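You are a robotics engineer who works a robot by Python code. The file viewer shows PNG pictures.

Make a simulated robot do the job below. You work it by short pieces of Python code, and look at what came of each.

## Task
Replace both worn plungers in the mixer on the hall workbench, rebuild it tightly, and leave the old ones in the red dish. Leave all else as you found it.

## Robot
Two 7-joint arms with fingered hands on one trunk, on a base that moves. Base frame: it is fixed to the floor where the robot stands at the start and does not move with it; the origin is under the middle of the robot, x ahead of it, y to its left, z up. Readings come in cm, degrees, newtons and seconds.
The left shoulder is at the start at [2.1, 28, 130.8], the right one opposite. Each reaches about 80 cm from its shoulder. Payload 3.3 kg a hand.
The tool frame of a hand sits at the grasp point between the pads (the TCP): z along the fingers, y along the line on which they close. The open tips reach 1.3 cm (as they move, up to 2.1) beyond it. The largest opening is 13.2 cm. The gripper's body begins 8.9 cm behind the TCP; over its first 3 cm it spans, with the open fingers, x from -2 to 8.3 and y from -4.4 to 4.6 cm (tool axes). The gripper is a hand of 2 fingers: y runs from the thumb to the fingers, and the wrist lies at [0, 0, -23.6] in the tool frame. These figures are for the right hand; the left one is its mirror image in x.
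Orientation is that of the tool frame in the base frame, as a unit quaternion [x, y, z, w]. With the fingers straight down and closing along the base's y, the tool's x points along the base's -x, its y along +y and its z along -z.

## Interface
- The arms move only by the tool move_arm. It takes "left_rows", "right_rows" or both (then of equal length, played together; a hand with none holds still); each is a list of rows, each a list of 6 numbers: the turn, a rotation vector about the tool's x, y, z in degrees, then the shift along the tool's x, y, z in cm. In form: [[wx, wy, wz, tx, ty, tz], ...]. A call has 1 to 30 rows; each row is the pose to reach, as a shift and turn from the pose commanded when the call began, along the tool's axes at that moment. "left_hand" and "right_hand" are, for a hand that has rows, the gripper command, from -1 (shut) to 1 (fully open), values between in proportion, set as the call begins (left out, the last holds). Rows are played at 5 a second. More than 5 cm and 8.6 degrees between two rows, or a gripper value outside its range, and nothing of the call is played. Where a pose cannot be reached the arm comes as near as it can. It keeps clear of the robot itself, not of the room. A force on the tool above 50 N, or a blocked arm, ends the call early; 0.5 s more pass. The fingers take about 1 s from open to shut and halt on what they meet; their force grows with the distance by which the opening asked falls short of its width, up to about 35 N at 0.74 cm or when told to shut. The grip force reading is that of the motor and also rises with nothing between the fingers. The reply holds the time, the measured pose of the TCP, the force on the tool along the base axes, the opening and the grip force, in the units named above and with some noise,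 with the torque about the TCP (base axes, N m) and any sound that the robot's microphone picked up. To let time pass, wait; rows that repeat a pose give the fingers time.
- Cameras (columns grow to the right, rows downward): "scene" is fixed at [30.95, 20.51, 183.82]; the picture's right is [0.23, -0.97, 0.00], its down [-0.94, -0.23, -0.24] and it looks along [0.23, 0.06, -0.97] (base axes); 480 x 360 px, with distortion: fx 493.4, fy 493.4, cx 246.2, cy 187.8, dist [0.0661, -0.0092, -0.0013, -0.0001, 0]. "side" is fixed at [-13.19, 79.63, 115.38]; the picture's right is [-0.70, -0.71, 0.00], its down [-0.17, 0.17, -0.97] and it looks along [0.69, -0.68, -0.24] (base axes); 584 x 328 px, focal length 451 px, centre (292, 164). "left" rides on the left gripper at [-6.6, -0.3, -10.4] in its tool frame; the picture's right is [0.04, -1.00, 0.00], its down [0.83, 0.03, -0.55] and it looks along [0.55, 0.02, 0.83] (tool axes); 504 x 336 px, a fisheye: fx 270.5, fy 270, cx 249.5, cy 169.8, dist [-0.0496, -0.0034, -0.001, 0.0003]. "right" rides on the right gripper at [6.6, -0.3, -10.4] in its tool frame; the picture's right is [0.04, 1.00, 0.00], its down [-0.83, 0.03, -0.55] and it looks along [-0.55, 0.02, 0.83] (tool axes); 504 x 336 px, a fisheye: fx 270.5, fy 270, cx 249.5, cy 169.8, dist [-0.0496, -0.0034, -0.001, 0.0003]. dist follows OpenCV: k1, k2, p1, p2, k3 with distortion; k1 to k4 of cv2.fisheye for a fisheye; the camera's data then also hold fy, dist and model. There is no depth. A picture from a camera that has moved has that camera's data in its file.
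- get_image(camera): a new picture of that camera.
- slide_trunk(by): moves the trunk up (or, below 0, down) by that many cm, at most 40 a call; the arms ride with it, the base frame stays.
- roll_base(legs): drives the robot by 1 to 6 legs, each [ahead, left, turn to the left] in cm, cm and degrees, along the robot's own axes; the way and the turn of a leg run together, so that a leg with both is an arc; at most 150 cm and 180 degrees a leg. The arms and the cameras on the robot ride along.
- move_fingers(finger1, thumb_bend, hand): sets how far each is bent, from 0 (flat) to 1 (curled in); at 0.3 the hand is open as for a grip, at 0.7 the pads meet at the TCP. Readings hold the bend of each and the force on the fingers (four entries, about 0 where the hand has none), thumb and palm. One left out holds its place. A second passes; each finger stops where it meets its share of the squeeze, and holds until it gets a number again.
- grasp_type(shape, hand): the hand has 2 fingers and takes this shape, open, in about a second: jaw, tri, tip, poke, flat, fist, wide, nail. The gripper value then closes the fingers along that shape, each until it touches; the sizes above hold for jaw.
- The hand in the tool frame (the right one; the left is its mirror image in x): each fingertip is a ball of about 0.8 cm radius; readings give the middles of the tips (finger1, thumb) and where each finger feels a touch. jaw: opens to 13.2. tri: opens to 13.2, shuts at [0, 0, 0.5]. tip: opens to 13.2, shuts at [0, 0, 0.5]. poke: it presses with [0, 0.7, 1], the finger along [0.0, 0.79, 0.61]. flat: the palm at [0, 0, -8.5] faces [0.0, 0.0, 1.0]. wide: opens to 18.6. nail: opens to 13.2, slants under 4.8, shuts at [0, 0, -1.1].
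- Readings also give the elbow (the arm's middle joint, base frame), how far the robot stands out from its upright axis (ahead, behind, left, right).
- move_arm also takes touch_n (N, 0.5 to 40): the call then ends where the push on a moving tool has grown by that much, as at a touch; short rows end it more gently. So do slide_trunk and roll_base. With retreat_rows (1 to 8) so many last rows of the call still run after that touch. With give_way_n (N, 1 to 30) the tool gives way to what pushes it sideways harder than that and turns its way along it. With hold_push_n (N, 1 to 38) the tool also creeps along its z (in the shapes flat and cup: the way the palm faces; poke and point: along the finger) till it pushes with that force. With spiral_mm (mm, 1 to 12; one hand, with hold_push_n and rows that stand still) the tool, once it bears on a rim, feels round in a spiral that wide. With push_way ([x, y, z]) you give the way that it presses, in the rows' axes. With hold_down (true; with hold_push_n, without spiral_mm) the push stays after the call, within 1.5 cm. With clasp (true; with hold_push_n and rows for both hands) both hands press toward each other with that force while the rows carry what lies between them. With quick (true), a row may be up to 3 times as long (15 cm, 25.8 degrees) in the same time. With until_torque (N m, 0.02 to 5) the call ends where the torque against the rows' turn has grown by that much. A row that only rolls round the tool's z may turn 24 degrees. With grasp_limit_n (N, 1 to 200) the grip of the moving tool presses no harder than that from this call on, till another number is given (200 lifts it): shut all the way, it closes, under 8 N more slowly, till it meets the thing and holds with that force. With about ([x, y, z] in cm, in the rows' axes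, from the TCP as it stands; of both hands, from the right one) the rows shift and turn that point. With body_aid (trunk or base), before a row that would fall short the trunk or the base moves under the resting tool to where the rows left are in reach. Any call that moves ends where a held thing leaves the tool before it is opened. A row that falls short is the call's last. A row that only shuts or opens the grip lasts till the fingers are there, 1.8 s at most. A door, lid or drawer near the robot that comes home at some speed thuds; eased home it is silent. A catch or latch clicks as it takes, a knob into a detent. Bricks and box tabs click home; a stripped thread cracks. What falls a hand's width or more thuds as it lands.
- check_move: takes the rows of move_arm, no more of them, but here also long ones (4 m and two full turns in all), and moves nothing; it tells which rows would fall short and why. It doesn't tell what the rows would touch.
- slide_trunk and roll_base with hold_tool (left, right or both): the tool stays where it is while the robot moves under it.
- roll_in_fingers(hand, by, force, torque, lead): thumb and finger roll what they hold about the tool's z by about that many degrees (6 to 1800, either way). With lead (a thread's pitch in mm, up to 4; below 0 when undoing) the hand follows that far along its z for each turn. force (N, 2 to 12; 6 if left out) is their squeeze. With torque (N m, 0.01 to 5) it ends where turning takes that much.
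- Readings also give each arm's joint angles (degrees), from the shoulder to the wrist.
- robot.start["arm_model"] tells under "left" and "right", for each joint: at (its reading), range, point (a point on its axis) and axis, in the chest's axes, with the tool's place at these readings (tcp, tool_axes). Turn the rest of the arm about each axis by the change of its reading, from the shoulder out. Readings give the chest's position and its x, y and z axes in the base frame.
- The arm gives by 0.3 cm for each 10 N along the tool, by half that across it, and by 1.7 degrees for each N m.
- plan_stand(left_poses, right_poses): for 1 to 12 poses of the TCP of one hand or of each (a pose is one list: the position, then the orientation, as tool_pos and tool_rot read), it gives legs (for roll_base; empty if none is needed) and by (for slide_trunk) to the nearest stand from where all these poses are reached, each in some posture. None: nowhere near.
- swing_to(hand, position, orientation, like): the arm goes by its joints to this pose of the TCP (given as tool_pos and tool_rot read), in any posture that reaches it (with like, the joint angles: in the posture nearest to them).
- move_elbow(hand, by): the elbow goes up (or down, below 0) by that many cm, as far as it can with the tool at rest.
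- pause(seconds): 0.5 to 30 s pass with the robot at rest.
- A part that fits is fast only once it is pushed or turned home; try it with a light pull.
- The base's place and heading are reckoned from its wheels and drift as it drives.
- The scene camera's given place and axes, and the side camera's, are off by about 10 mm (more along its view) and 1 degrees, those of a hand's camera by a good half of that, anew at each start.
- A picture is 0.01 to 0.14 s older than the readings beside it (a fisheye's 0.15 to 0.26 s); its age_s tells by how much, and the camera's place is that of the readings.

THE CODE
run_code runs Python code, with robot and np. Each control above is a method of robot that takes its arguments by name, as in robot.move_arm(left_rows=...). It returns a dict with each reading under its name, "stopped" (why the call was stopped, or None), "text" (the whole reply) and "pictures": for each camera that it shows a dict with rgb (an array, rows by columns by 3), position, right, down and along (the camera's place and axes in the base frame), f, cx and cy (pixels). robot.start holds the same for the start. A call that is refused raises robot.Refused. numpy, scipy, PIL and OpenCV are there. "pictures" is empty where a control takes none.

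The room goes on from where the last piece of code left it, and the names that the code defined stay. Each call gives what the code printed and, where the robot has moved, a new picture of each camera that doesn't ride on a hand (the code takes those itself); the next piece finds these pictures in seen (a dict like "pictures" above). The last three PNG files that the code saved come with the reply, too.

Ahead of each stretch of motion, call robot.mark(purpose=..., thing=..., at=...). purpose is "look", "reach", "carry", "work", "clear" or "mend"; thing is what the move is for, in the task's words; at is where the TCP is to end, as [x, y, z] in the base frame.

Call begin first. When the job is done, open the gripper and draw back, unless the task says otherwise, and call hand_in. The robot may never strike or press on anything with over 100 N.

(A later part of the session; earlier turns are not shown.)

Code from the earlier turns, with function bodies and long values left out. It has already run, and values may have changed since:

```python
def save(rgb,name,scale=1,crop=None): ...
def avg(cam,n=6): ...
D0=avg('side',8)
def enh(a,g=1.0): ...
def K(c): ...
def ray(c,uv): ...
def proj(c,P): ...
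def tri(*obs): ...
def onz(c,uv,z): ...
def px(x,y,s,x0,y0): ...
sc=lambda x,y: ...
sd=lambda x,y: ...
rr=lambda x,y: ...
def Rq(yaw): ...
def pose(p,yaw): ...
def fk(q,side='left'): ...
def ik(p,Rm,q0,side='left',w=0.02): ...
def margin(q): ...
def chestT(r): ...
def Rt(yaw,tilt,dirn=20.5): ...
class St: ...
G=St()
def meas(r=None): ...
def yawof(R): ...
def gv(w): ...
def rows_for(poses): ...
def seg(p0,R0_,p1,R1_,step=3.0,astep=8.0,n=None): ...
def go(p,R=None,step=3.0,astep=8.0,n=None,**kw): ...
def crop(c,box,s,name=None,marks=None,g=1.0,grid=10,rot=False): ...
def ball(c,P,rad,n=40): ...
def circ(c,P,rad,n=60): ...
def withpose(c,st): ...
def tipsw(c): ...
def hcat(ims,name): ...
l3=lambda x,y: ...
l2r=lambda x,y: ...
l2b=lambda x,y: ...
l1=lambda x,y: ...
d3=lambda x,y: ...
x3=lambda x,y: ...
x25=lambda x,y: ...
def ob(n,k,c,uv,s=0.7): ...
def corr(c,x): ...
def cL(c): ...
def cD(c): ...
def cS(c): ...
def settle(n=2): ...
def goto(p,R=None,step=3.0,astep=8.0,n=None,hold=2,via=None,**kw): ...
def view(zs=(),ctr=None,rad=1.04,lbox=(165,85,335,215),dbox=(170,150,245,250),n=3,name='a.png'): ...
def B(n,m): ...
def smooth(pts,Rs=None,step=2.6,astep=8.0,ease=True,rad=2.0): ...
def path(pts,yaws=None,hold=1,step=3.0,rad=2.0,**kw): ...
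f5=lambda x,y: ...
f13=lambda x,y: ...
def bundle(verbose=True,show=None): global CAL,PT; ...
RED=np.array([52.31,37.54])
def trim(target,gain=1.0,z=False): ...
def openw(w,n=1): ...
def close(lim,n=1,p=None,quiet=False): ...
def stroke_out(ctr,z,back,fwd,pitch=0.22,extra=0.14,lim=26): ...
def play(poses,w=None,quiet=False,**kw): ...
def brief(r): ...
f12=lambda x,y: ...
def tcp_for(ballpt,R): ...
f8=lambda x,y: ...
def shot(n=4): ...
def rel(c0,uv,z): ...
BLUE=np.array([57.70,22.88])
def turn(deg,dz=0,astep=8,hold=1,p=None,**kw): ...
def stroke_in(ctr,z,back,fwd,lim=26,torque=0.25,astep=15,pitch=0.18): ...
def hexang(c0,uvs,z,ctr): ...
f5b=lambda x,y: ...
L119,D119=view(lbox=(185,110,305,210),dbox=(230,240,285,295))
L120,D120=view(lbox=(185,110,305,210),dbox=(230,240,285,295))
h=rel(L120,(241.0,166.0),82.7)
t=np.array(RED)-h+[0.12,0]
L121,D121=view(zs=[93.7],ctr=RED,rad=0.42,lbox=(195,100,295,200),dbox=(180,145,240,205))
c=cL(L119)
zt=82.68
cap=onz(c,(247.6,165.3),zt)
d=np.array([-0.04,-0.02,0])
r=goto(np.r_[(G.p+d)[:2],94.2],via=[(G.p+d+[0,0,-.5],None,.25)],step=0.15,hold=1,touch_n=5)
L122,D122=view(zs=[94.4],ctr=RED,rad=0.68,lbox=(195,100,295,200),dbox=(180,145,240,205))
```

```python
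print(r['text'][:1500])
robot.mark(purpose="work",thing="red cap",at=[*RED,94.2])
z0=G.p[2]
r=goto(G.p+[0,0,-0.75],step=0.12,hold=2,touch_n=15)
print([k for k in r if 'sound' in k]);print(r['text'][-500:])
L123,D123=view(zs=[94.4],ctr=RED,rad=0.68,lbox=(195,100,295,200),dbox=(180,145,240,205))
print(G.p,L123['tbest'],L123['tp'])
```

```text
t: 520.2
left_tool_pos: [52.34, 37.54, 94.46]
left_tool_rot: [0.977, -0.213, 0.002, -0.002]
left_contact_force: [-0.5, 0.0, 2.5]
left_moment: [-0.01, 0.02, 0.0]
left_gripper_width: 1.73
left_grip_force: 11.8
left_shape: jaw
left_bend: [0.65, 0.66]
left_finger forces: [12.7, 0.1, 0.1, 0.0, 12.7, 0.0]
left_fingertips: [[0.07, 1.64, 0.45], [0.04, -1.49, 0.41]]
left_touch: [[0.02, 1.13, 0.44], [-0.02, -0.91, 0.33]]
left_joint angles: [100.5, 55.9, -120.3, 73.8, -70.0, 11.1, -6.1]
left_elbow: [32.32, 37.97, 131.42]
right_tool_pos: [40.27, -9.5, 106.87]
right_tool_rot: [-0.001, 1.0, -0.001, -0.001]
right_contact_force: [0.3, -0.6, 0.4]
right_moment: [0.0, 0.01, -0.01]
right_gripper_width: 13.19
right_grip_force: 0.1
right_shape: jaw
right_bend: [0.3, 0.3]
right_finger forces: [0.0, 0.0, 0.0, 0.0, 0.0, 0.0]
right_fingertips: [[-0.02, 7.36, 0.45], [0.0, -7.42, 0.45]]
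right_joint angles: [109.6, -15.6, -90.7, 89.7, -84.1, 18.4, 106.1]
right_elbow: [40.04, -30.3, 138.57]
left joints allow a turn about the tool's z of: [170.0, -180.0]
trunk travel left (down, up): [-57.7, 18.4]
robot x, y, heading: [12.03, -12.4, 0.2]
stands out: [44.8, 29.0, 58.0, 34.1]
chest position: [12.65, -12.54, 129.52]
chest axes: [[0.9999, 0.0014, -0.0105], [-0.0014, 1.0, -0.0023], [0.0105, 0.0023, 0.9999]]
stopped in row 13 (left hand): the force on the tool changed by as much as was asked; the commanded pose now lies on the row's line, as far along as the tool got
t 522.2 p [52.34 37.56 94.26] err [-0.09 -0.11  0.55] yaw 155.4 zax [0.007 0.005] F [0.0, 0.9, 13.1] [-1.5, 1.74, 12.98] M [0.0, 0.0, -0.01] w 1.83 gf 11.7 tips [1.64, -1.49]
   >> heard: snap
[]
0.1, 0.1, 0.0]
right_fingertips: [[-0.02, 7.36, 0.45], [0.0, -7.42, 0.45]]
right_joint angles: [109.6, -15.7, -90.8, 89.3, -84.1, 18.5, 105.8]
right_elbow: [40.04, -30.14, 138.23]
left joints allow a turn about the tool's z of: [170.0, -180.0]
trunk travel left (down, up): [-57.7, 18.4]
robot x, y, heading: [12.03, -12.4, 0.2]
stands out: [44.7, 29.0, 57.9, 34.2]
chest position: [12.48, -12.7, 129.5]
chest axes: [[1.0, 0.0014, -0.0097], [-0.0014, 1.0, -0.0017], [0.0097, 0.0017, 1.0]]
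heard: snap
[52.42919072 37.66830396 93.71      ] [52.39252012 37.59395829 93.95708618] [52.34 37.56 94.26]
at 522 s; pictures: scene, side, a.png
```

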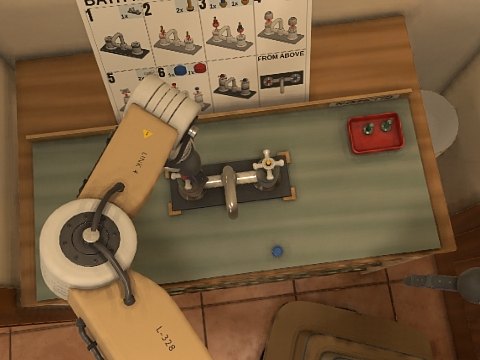

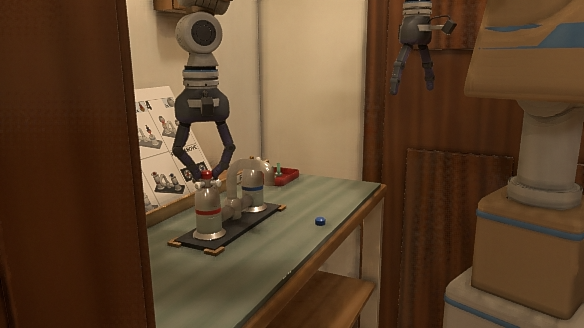

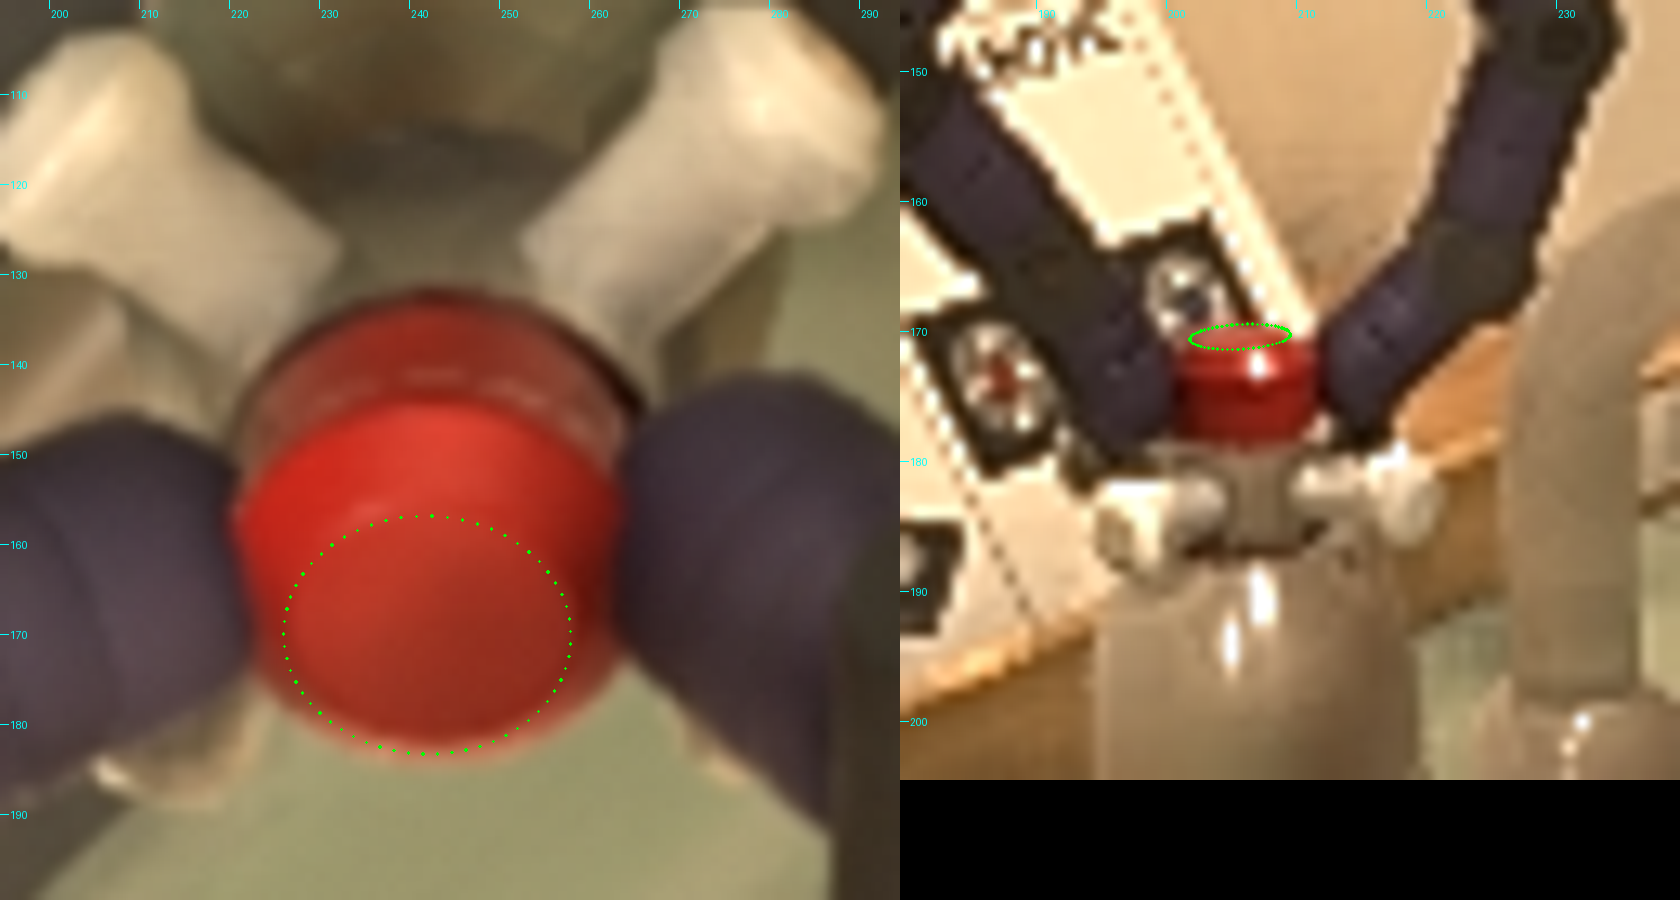

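```python
r=goto(np.r_[G.p[:2],94.22],step=0.26,hold=3)
fz=r['left_mean force'][2]
dz=np.clip((fz+2.6)*0.035,0,0.2);print(fz,dz)
if dz>0.02: r=goto(G.p+[0,0,dz],step=0.06,hold=4)
```

```text
t 523.3 p [52.34 37.57 94.28] err [-0.09 -0.1   0.06] yaw 155.4 zax [0.005 0.003] F [0.8, 2.1, 3.8] [0.64, 0.08, 4.42] M [0.0, -0.01, -0.03] w 1.79 gf 11.7 tips [1.64, -1.49]
4.42 0.2
t 525.0 p [52.32 37.66 94.5 ] err [-0.11 -0.01  0.08] yaw 155.4 zax [0.005 0.003] F [-0.2, -0.5, -1.1] [-0.1, -0.17, -1.68] M [0.0, 0.01, -0.02] w 1.72 gf 12.2 tips [1.7, -1.49]
at 525 s; pictures: scene, side
```

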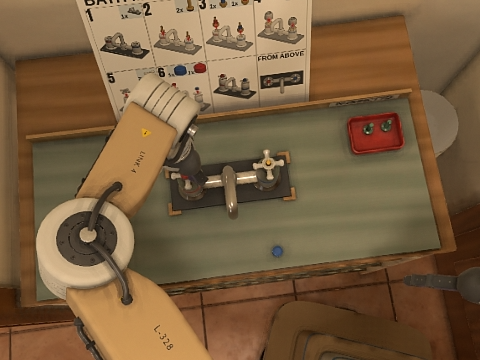

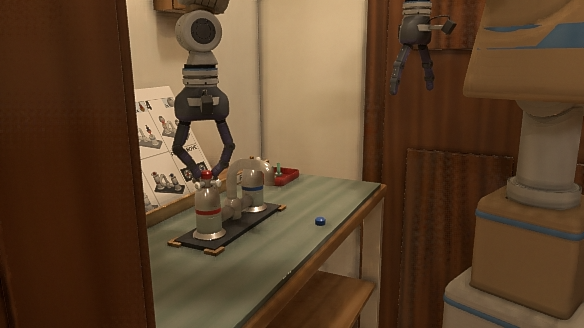

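```python
robot.mark(purpose="clear",thing="red cap",at=[*RED,98.5])
openw(3.7,n=3)
r=goto([*G.p[:2],96.6],step=1.2,hold=0)
robot.mark(purpose="reach",thing="blue cap",at=[43.1,17.45,82.7])
r=path([[*G.p[:2],99.3],[44.6,21.0,98.5],[43.15,17.45,92],[43.15,17.45,86.2]],None,hold=3,step=2.8,rad=2.5)
L124,D124=view(lbox=(175,80,315,200),dbox=(290,180,350,240))
print(G.p,L124['tbest'],L124['tp'])
hcat([crop(cD(D0),(185,140,275,200),10,None,[],g=1.4),crop(cD(D124),(185,140,275,200),10,None,[],g=1.4)],'b.png')
```

```text
t 527.3 p [52.23 37.78 96.47] err [-0.2   0.11 -0.13] yaw 155.4 zax [0.007 0.003] F [-0.5, -0.6, 0.6]  M [0.01, 0.0, -0.02] w 3.72 gf 0.0 tips [2.68, -2.73]
t 530.9 p [43.18 17.27 86.13] err [ 0.03 -0.18 -0.07] yaw 155.4 zax [0.005 0.003] F [0.3, 1.2, -0.8] [0.41, -0.03, -0.21] M [0.01, 0.0, 0.01] w 3.72 gf 0.0 tips [2.68, -2.73]
[43.15 17.45 86.2 ] [43.13419072 17.34080396 86.15970316] [43.18 17.27 86.13]
at 531 s; pictures: scene, side, a.png, b.png
```

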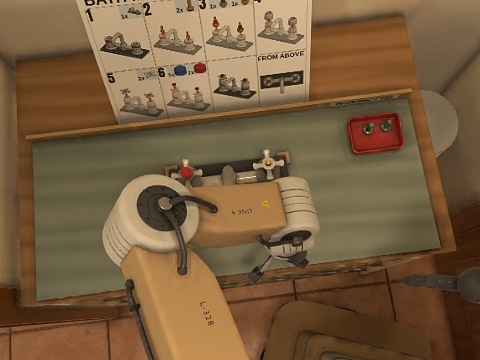

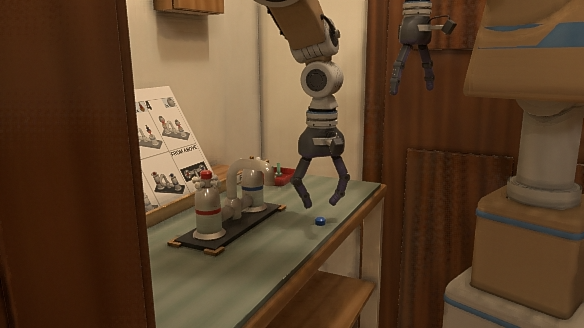

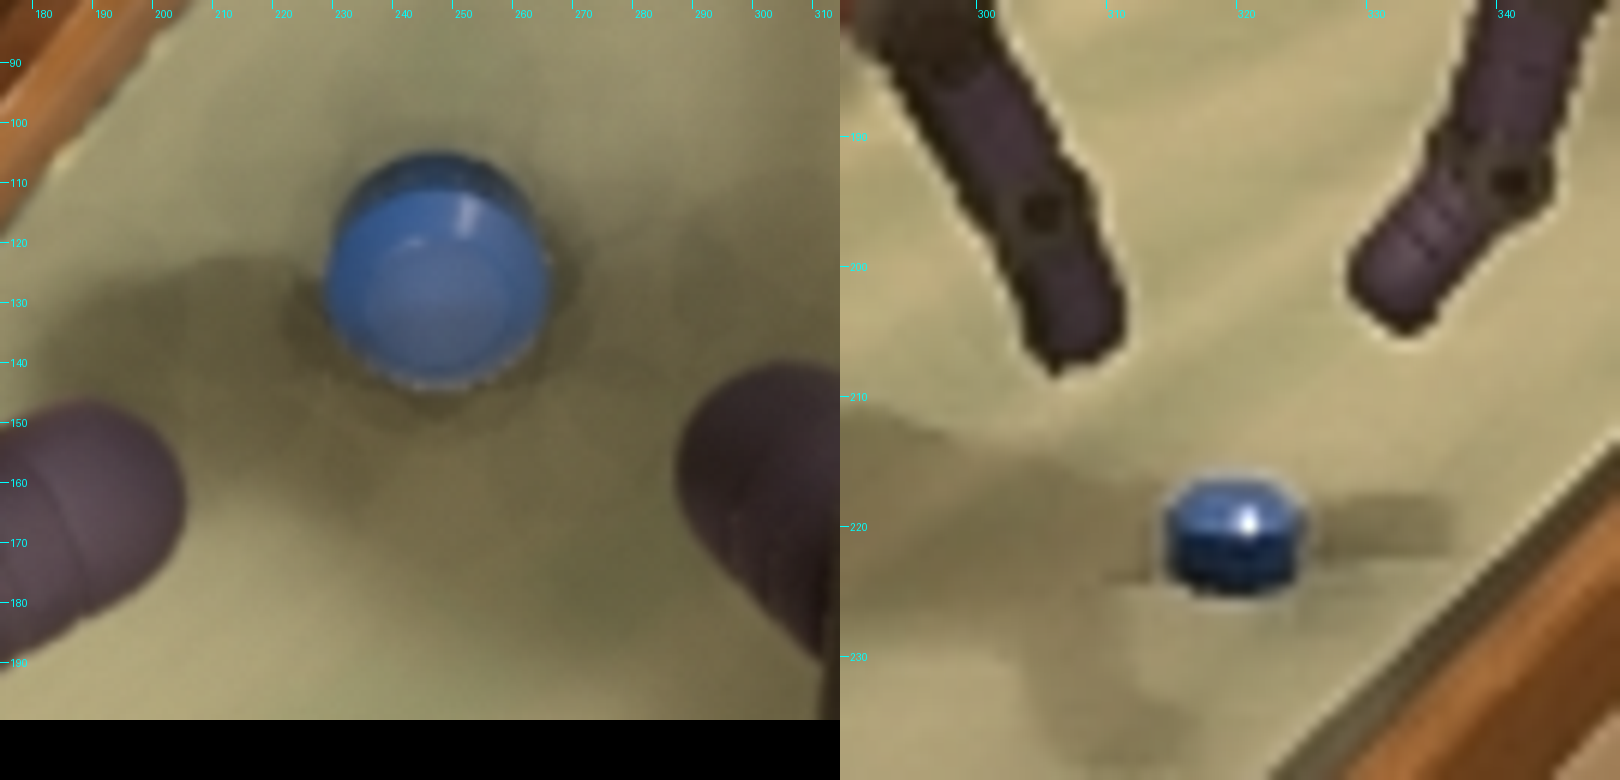

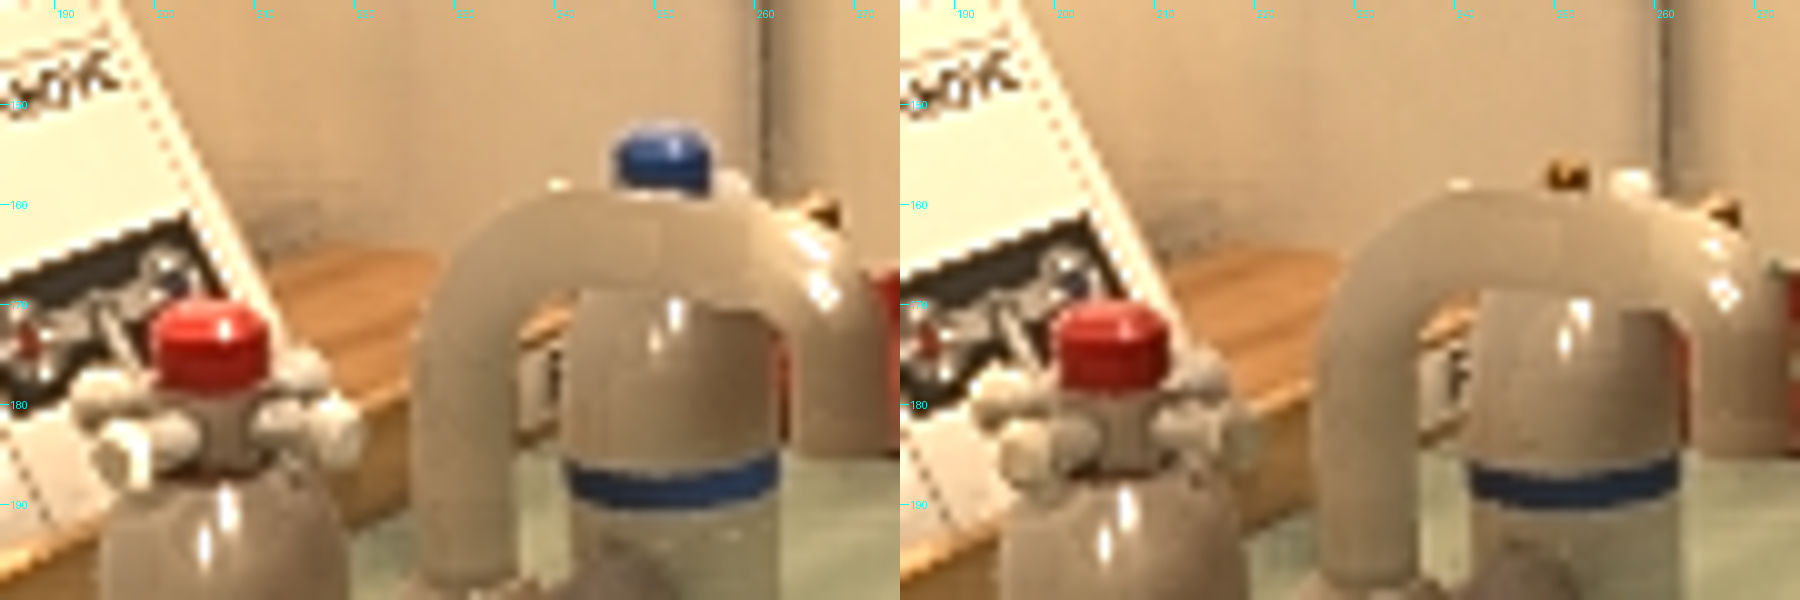

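```python
d=rel(L124,(247.5,130.3),82.68)+np.array([-0.418,-0.908])*0.04;print(d)
tp=np.r_[G.p[:2]+d,82.75]
r=goto(tp,via=[([*tp[:2],83.6],None,1.0)],step=0.4,hold=2)
L125,D125=view(lbox=(185,110,305,210),dbox=(295,190,345,240))
print(G.p,L125['tbest'])
```

```text
[-0.03091072  0.11287604]
t 532.5 p [43.03 17.55 82.63] err [-0.09 -0.01 -0.12] yaw 155.3 zax [0.005 0.003] F [0.3, 0.1, 0.0] [0.27, 0.34, 0.21] M [0.02, 0.0, -0.03] w 3.72 gf 0.0 tips [2.68, -2.73]
[43.11908928 17.56287604 82.75      ] [43.03473877 17.55185416 82.67969419]
at 533 s; pictures: scene, side, a.png
```

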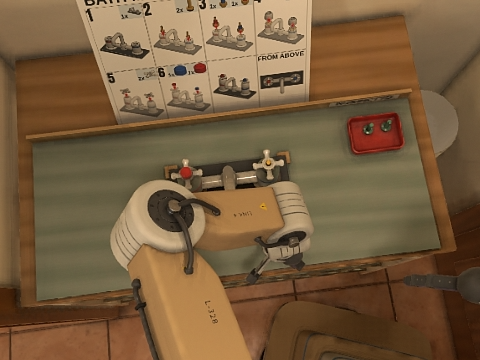

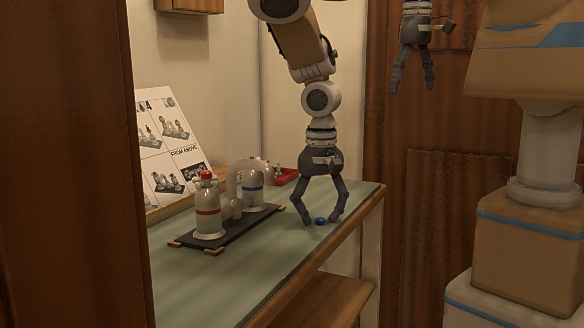

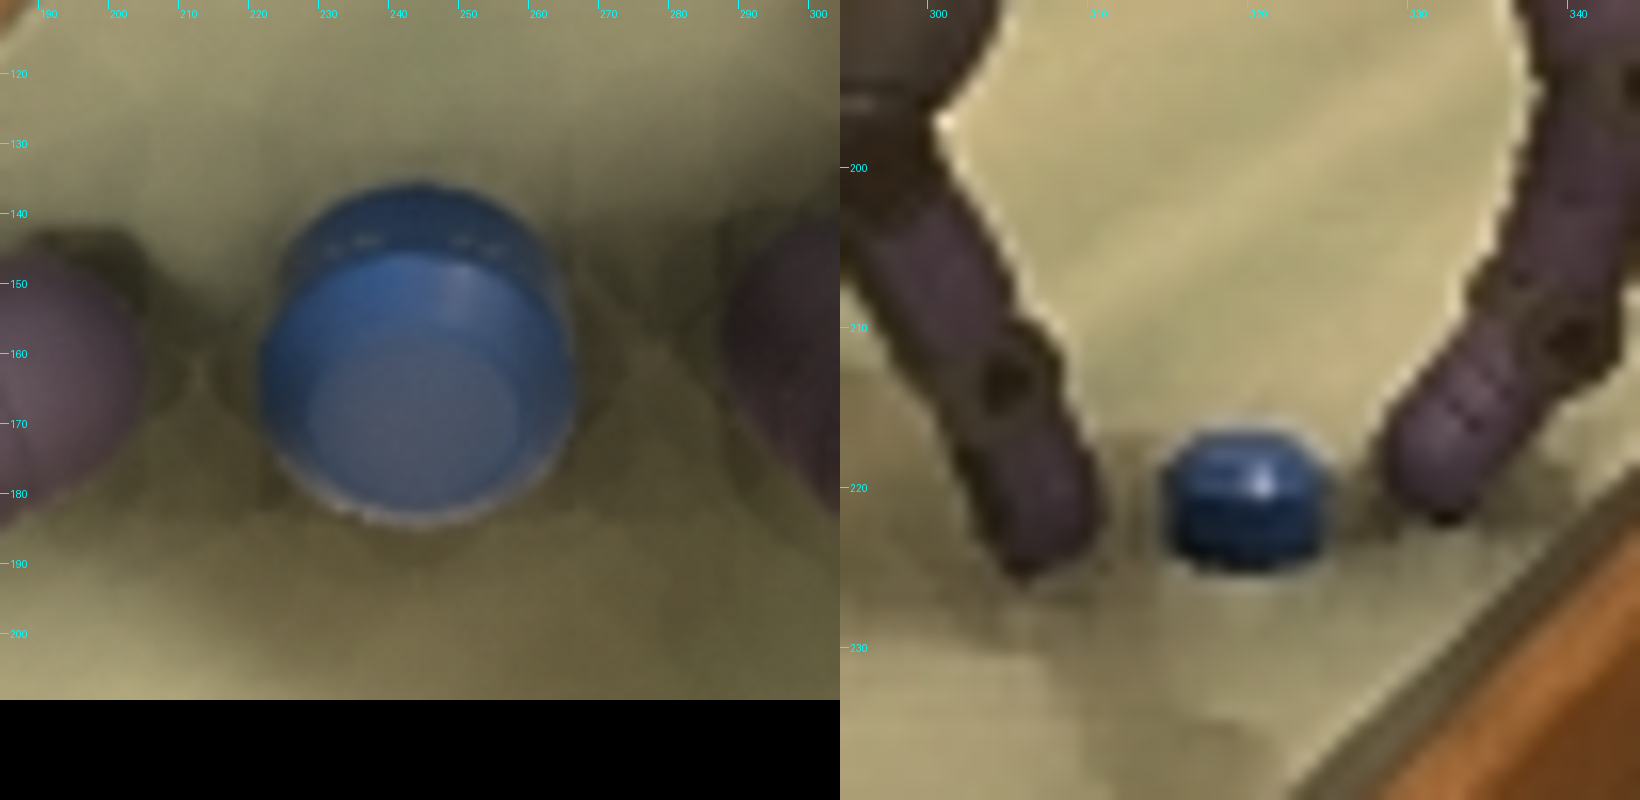

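```python
sh=np.r_[np.array([0.908,-0.418])*0.15+np.array([-0.418,-0.908])*0.03,0.04]
r=close(12,n=5,p=G.p+sh)
L126,D126=view(lbox=(185,110,305,210),dbox=(295,190,345,240))
print(G.p,L126['tbest'])
```

```text
t 533.9 p [43.14 17.46 82.72] err [-0.1  -0.01 -0.07] yaw 155.4 zax [0.005 0.003] F [0.2, 0.5, 0.1] [0.27, 0.05, 0.33] M [0.0, -0.03, 0.01] w 1.94 gf 11.7 tips [1.8, -1.5]
[43.24274928 17.47293604 82.79      ] [43.19056536 17.45727198 82.71470316]
at 534 s; pictures: scene, side, a.png
```

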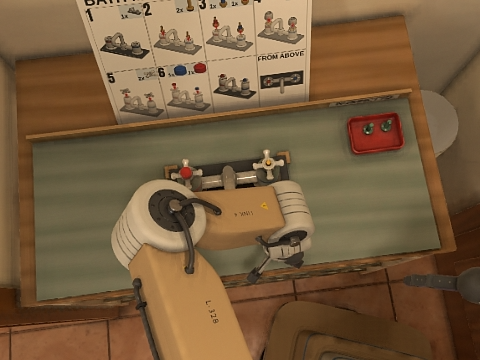

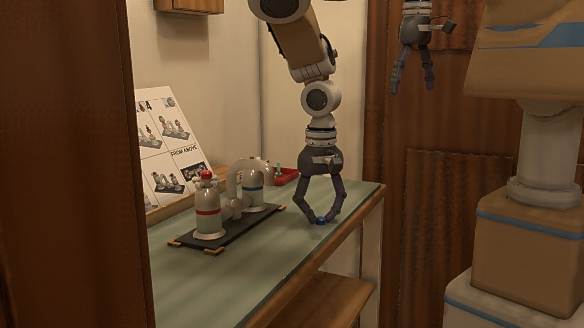

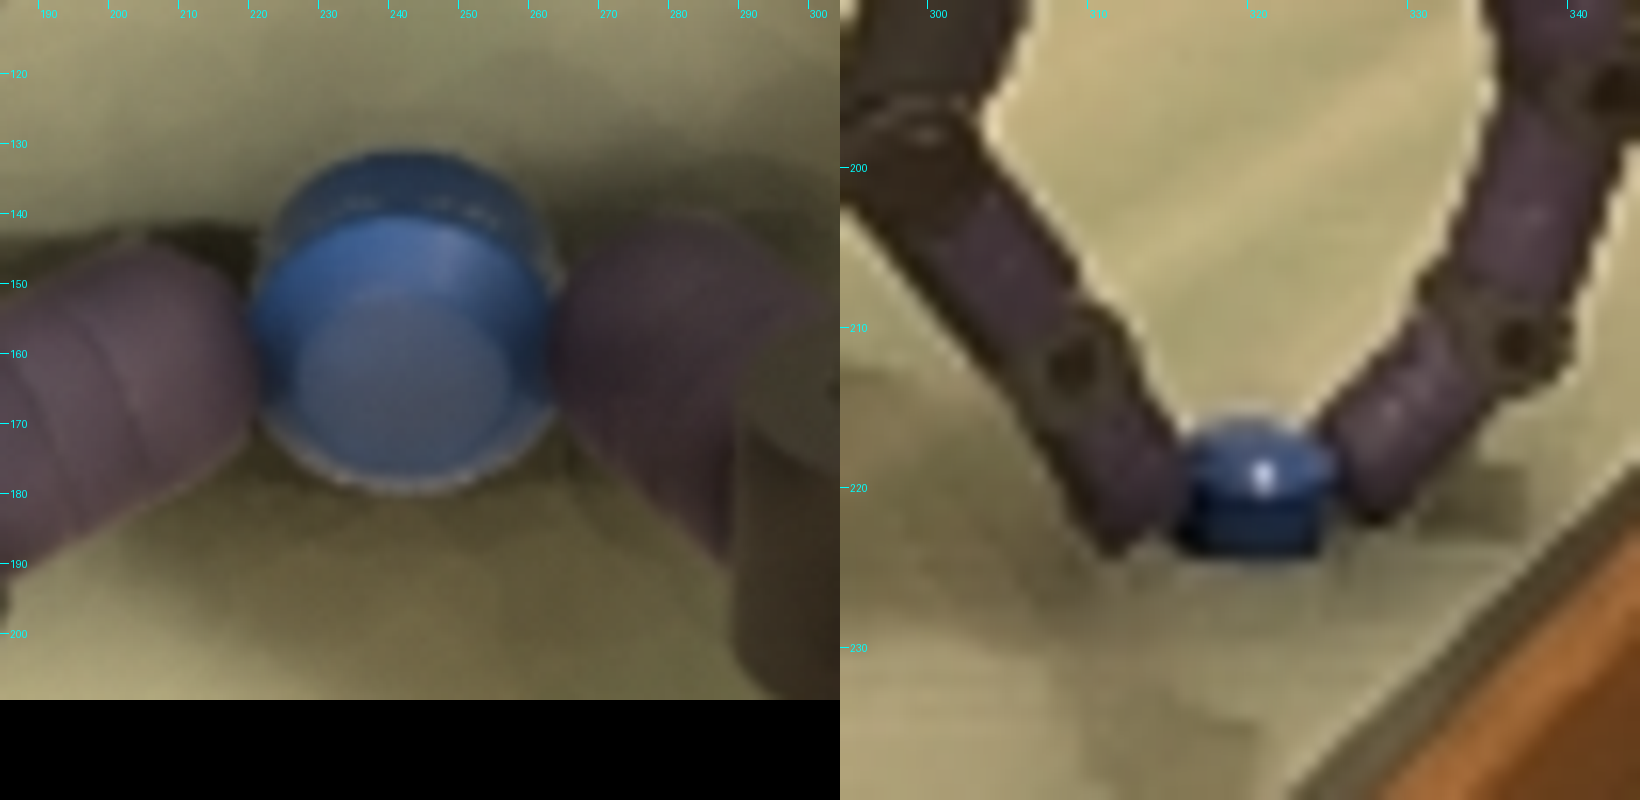

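```python
h=rel(L126,(242.2,164.5),82.68);print(h)
robot.mark(purpose="carry",thing="blue cap",at=[*BLUE,94.4])
t=np.array(BLUE)-h+[0.09,0]
r=path([[*G.p[:2],87],[46.8,18.8,97],[*t,98.7],[*t,96.0]],None,hold=3,step=2.6,rad=2.5)
L127,D127=view(zs=[93.7],ctr=BLUE,rad=0.42,lbox=(195,100,295,200),dbox=(225,125,285,185))
print(G.p,L127['tbest'],L127['tp'])
c=cL(L127);zt=L127['tbest'][2]-0.03
cap=onz(c,(242.2,164.5),zt);print(cap)
hcat([crop(c,(205,105,280,190),13,None,[circ(c,[*cap[:2],92.93],1.2),circ(c,[*cap[:2],92.93],0.42),circ(c,[*cap[:2],zt-1.43],1.03),circ(c,[*cap[:2],zt-0.43],1.03),circ(c,[*cap[:2],zt],0.68)],g=1.3)],'b.png')
```

```text
[-0.07056536 -0.05727198]
t 537.2 p [57.9  22.99 95.8 ] err [ 0.04  0.05 -0.2 ] yaw 155.4 zax [0.005 0.003] F [-0.7, -0.2, -0.6] [0.4, -0.14, 0.13] M [0.0, -0.06, 0.0] w 1.94 gf 11.8 tips [1.73, -1.5]
[57.86056536 22.93727198 96.        ] [57.8219734  22.97693995 95.90220316] [57.9  22.99 95.8 ]
[57.74 22.92 95.87]
at 537 s; pictures: scene, side, a.png, b.png
```

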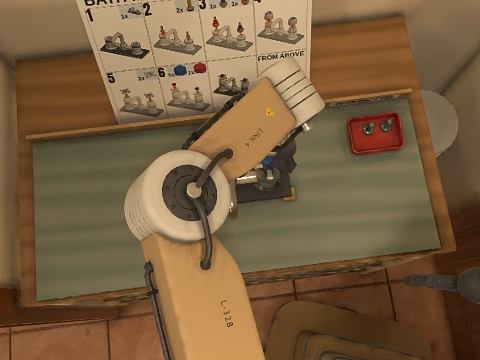

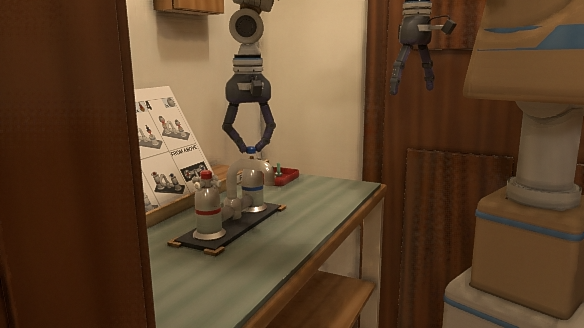

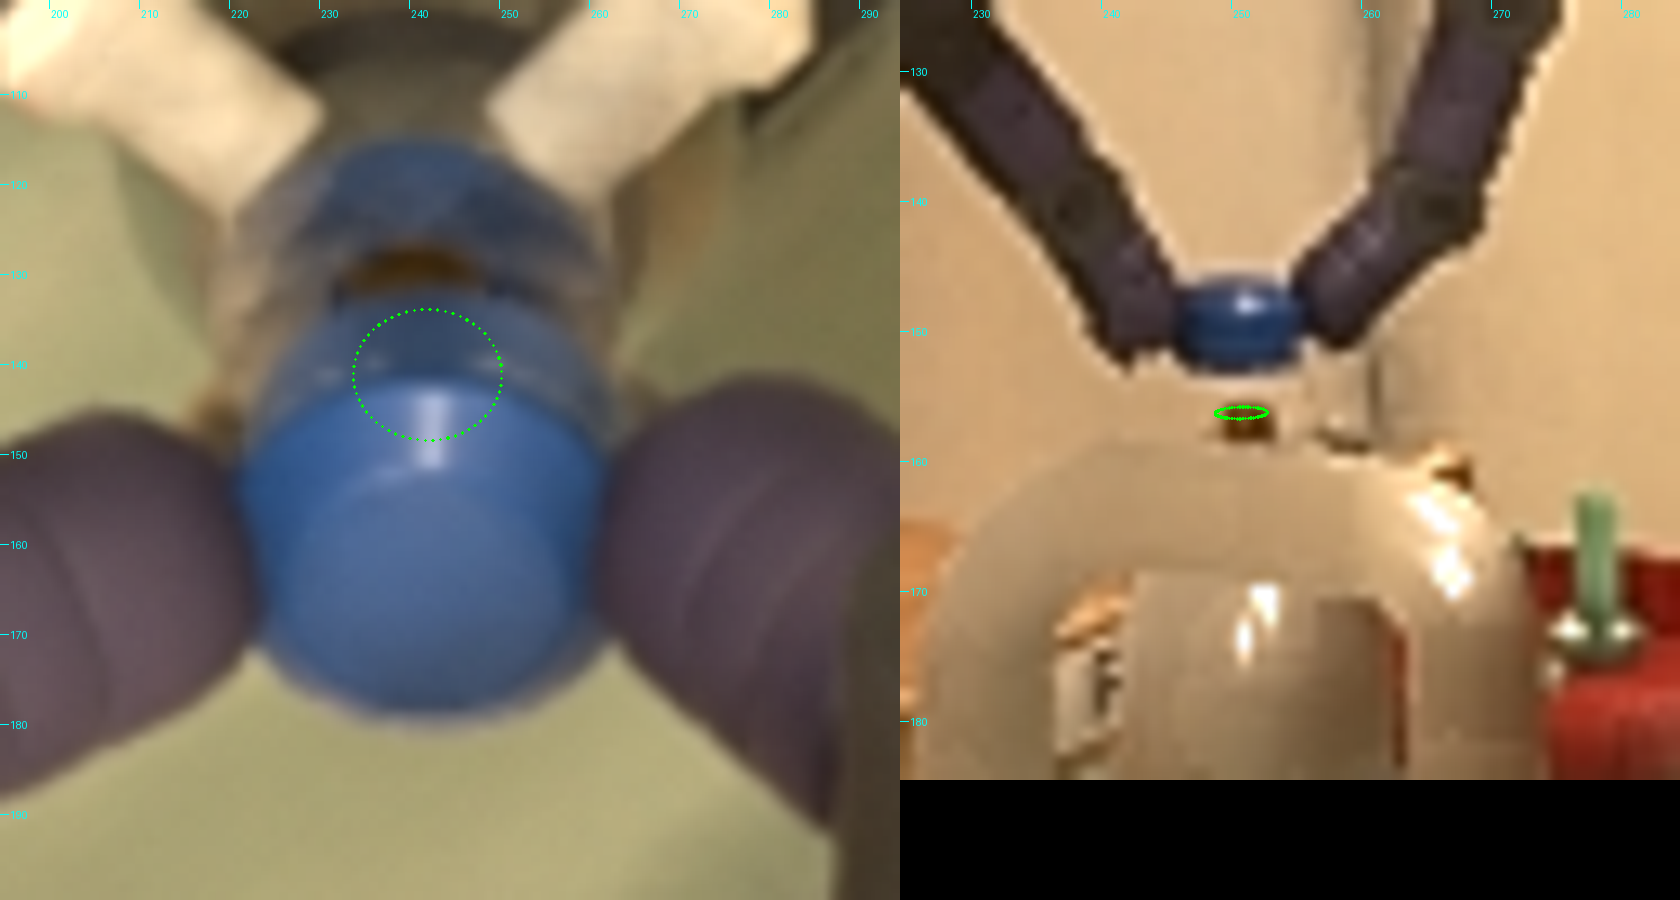

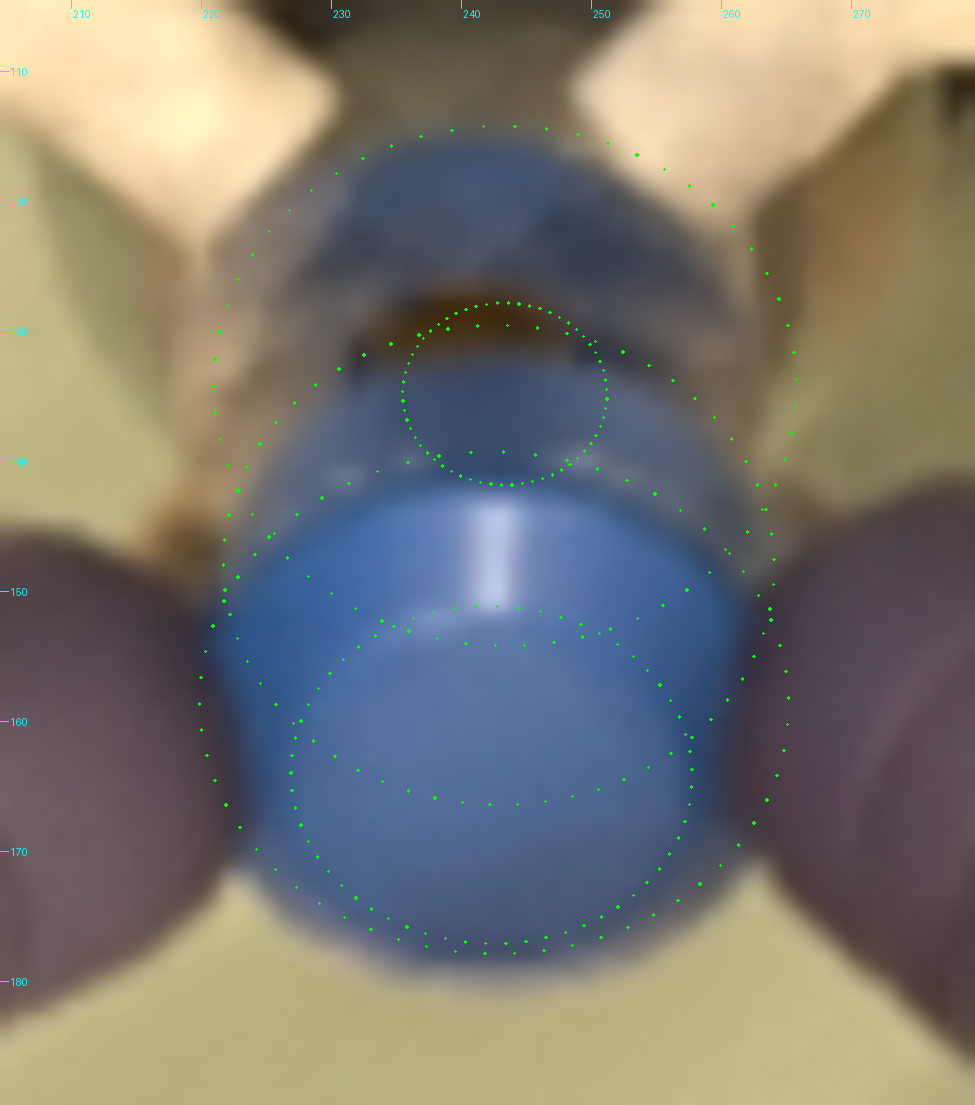

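```python
d=np.array([-0.13,-0.10,0])
r=goto(np.r_[(G.p+d)[:2],94.2],via=[(G.p+d+[0,0,-.4],None,.25)],step=0.15,hold=1,touch_n=5)
L128,D128=view(zs=[94.4],ctr=BLUE,rad=0.68,lbox=(195,100,295,200),dbox=(225,125,285,185))
print(G.p,L128['tbest'],L128['tp'])
```

```text
t 539.7 p [57.72 22.86 94.77] err [-0.01  0.02  0.  ] yaw 155.4 zax [0.005 0.003] F [0.6, 1.5, 0.8]  M [-0.02, -0.03, 0.03] w 1.97 gf 11.6 tips [1.66, -1.5]
   >> stopped in row 10 (left hand): the force on the tool changed by as much as was asked; the commanded pose now lies on the row's line, as far along as the tool got
[57.73056536 22.83727198 94.77      ] [57.6919734  22.87943995 94.78720316] [57.72 22.86 94.77]
at 540 s; pictures: scene, side, a.png
```

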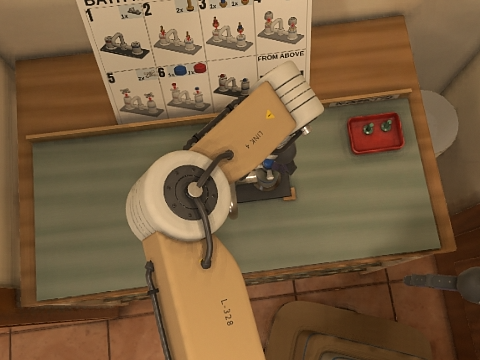

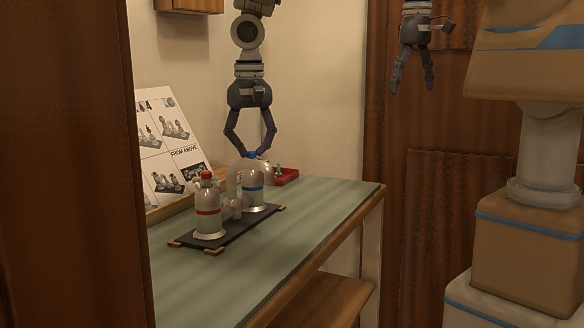

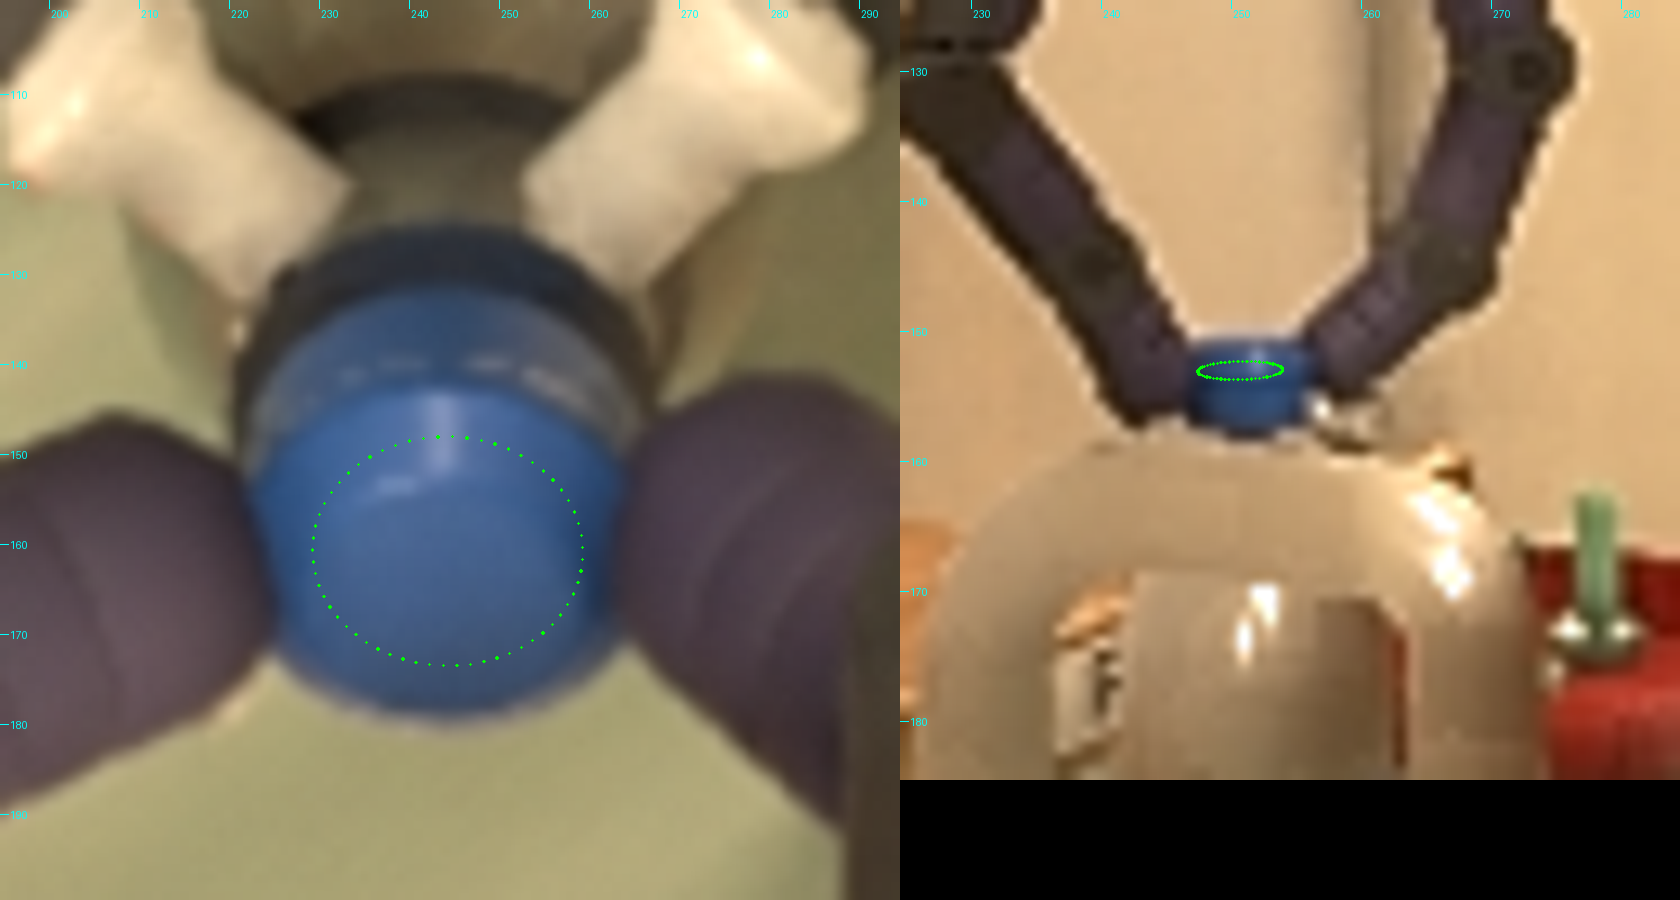

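```python
robot.mark(purpose="work",thing="blue cap",at=[*BLUE,94.2])
d=np.r_[np.array([0.418,0.908])*0.05,0]
r=goto(np.r_[(G.p+d)[:2],93.72],via=[(G.p+d+[0,0,-.1],None,.2)],step=0.13,hold=2,touch_n=17)
L129,D129=view(zs=[94.4],ctr=BLUE,rad=0.68,lbox=(195,100,295,200),dbox=(225,125,285,185))
print(G.p,L129['tbest'],L129['tp'])
```

```text
t 542.0 p [57.78 22.82 94.34] err [ 0.03 -0.06  0.62] yaw 155.5 zax [0.006 0.001] F [0.5, 3.2, 10.2] [-0.45, 2.88, 9.97] M [0.07, -0.01, 0.0] w 1.91 gf 12.1 tips [1.66, -1.5]
   >> heard: snap
[57.75146536 22.88267198 93.72      ] [57.70291691 22.84629059 94.04129632] [57.78 22.82 94.34]
at 542 s; pictures: scene, side, a.png
```

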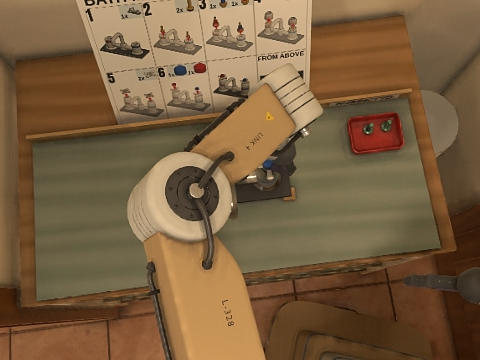

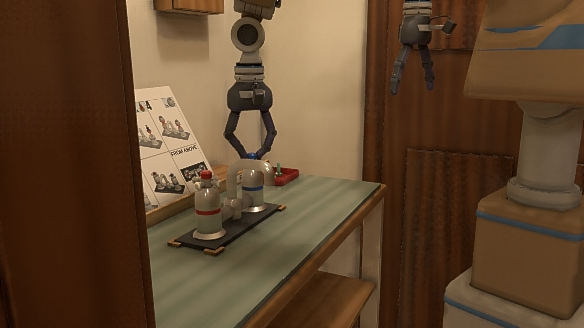

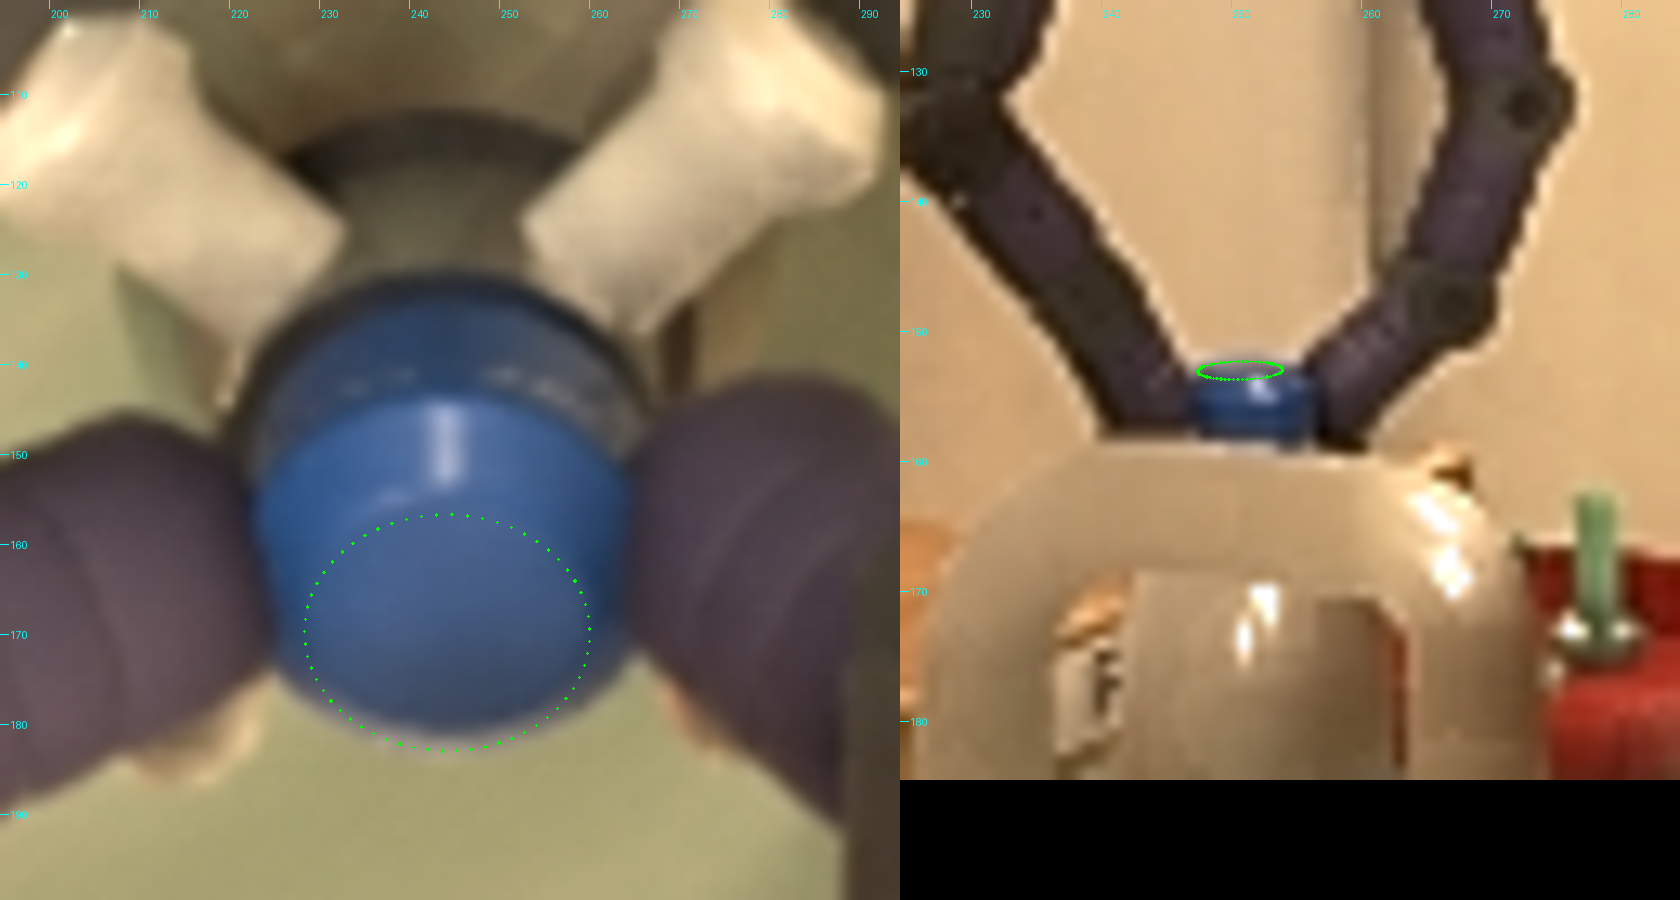

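```python
r=goto(np.r_[G.p[:2],94.3],step=0.3,hold=3)
fz=r['left_mean force'][2]
dz=np.clip((fz+2.4)*0.035,0,0.22);print(fz,dz)
if dz>0.02: r=goto(G.p+[0,0,dz],step=0.06,hold=4)
```

```text
t 543.2 p [57.71 23.07 94.43] err [-0.04  0.19  0.13] yaw 155.5 zax [0.004 0.001] F [0.6, 0.1, -1.2] [0.15, 0.06, -0.7] M [0.0, 0.0, 0.0] w 1.86 gf 11.7 tips [1.66, -1.5]
-0.7 0.059500000000000004
t 544.3 p [57.7  23.04 94.48] err [-0.05  0.16  0.12] yaw 155.5 zax [0.002 0.002] F [0.5, 0.3, -1.4] [0.75, 0.93, -1.89] M [0.0, 0.01, -0.02] w 1.81 gf 11.7 tips [1.66, -1.56]
at 544 s; pictures: scene, side
```

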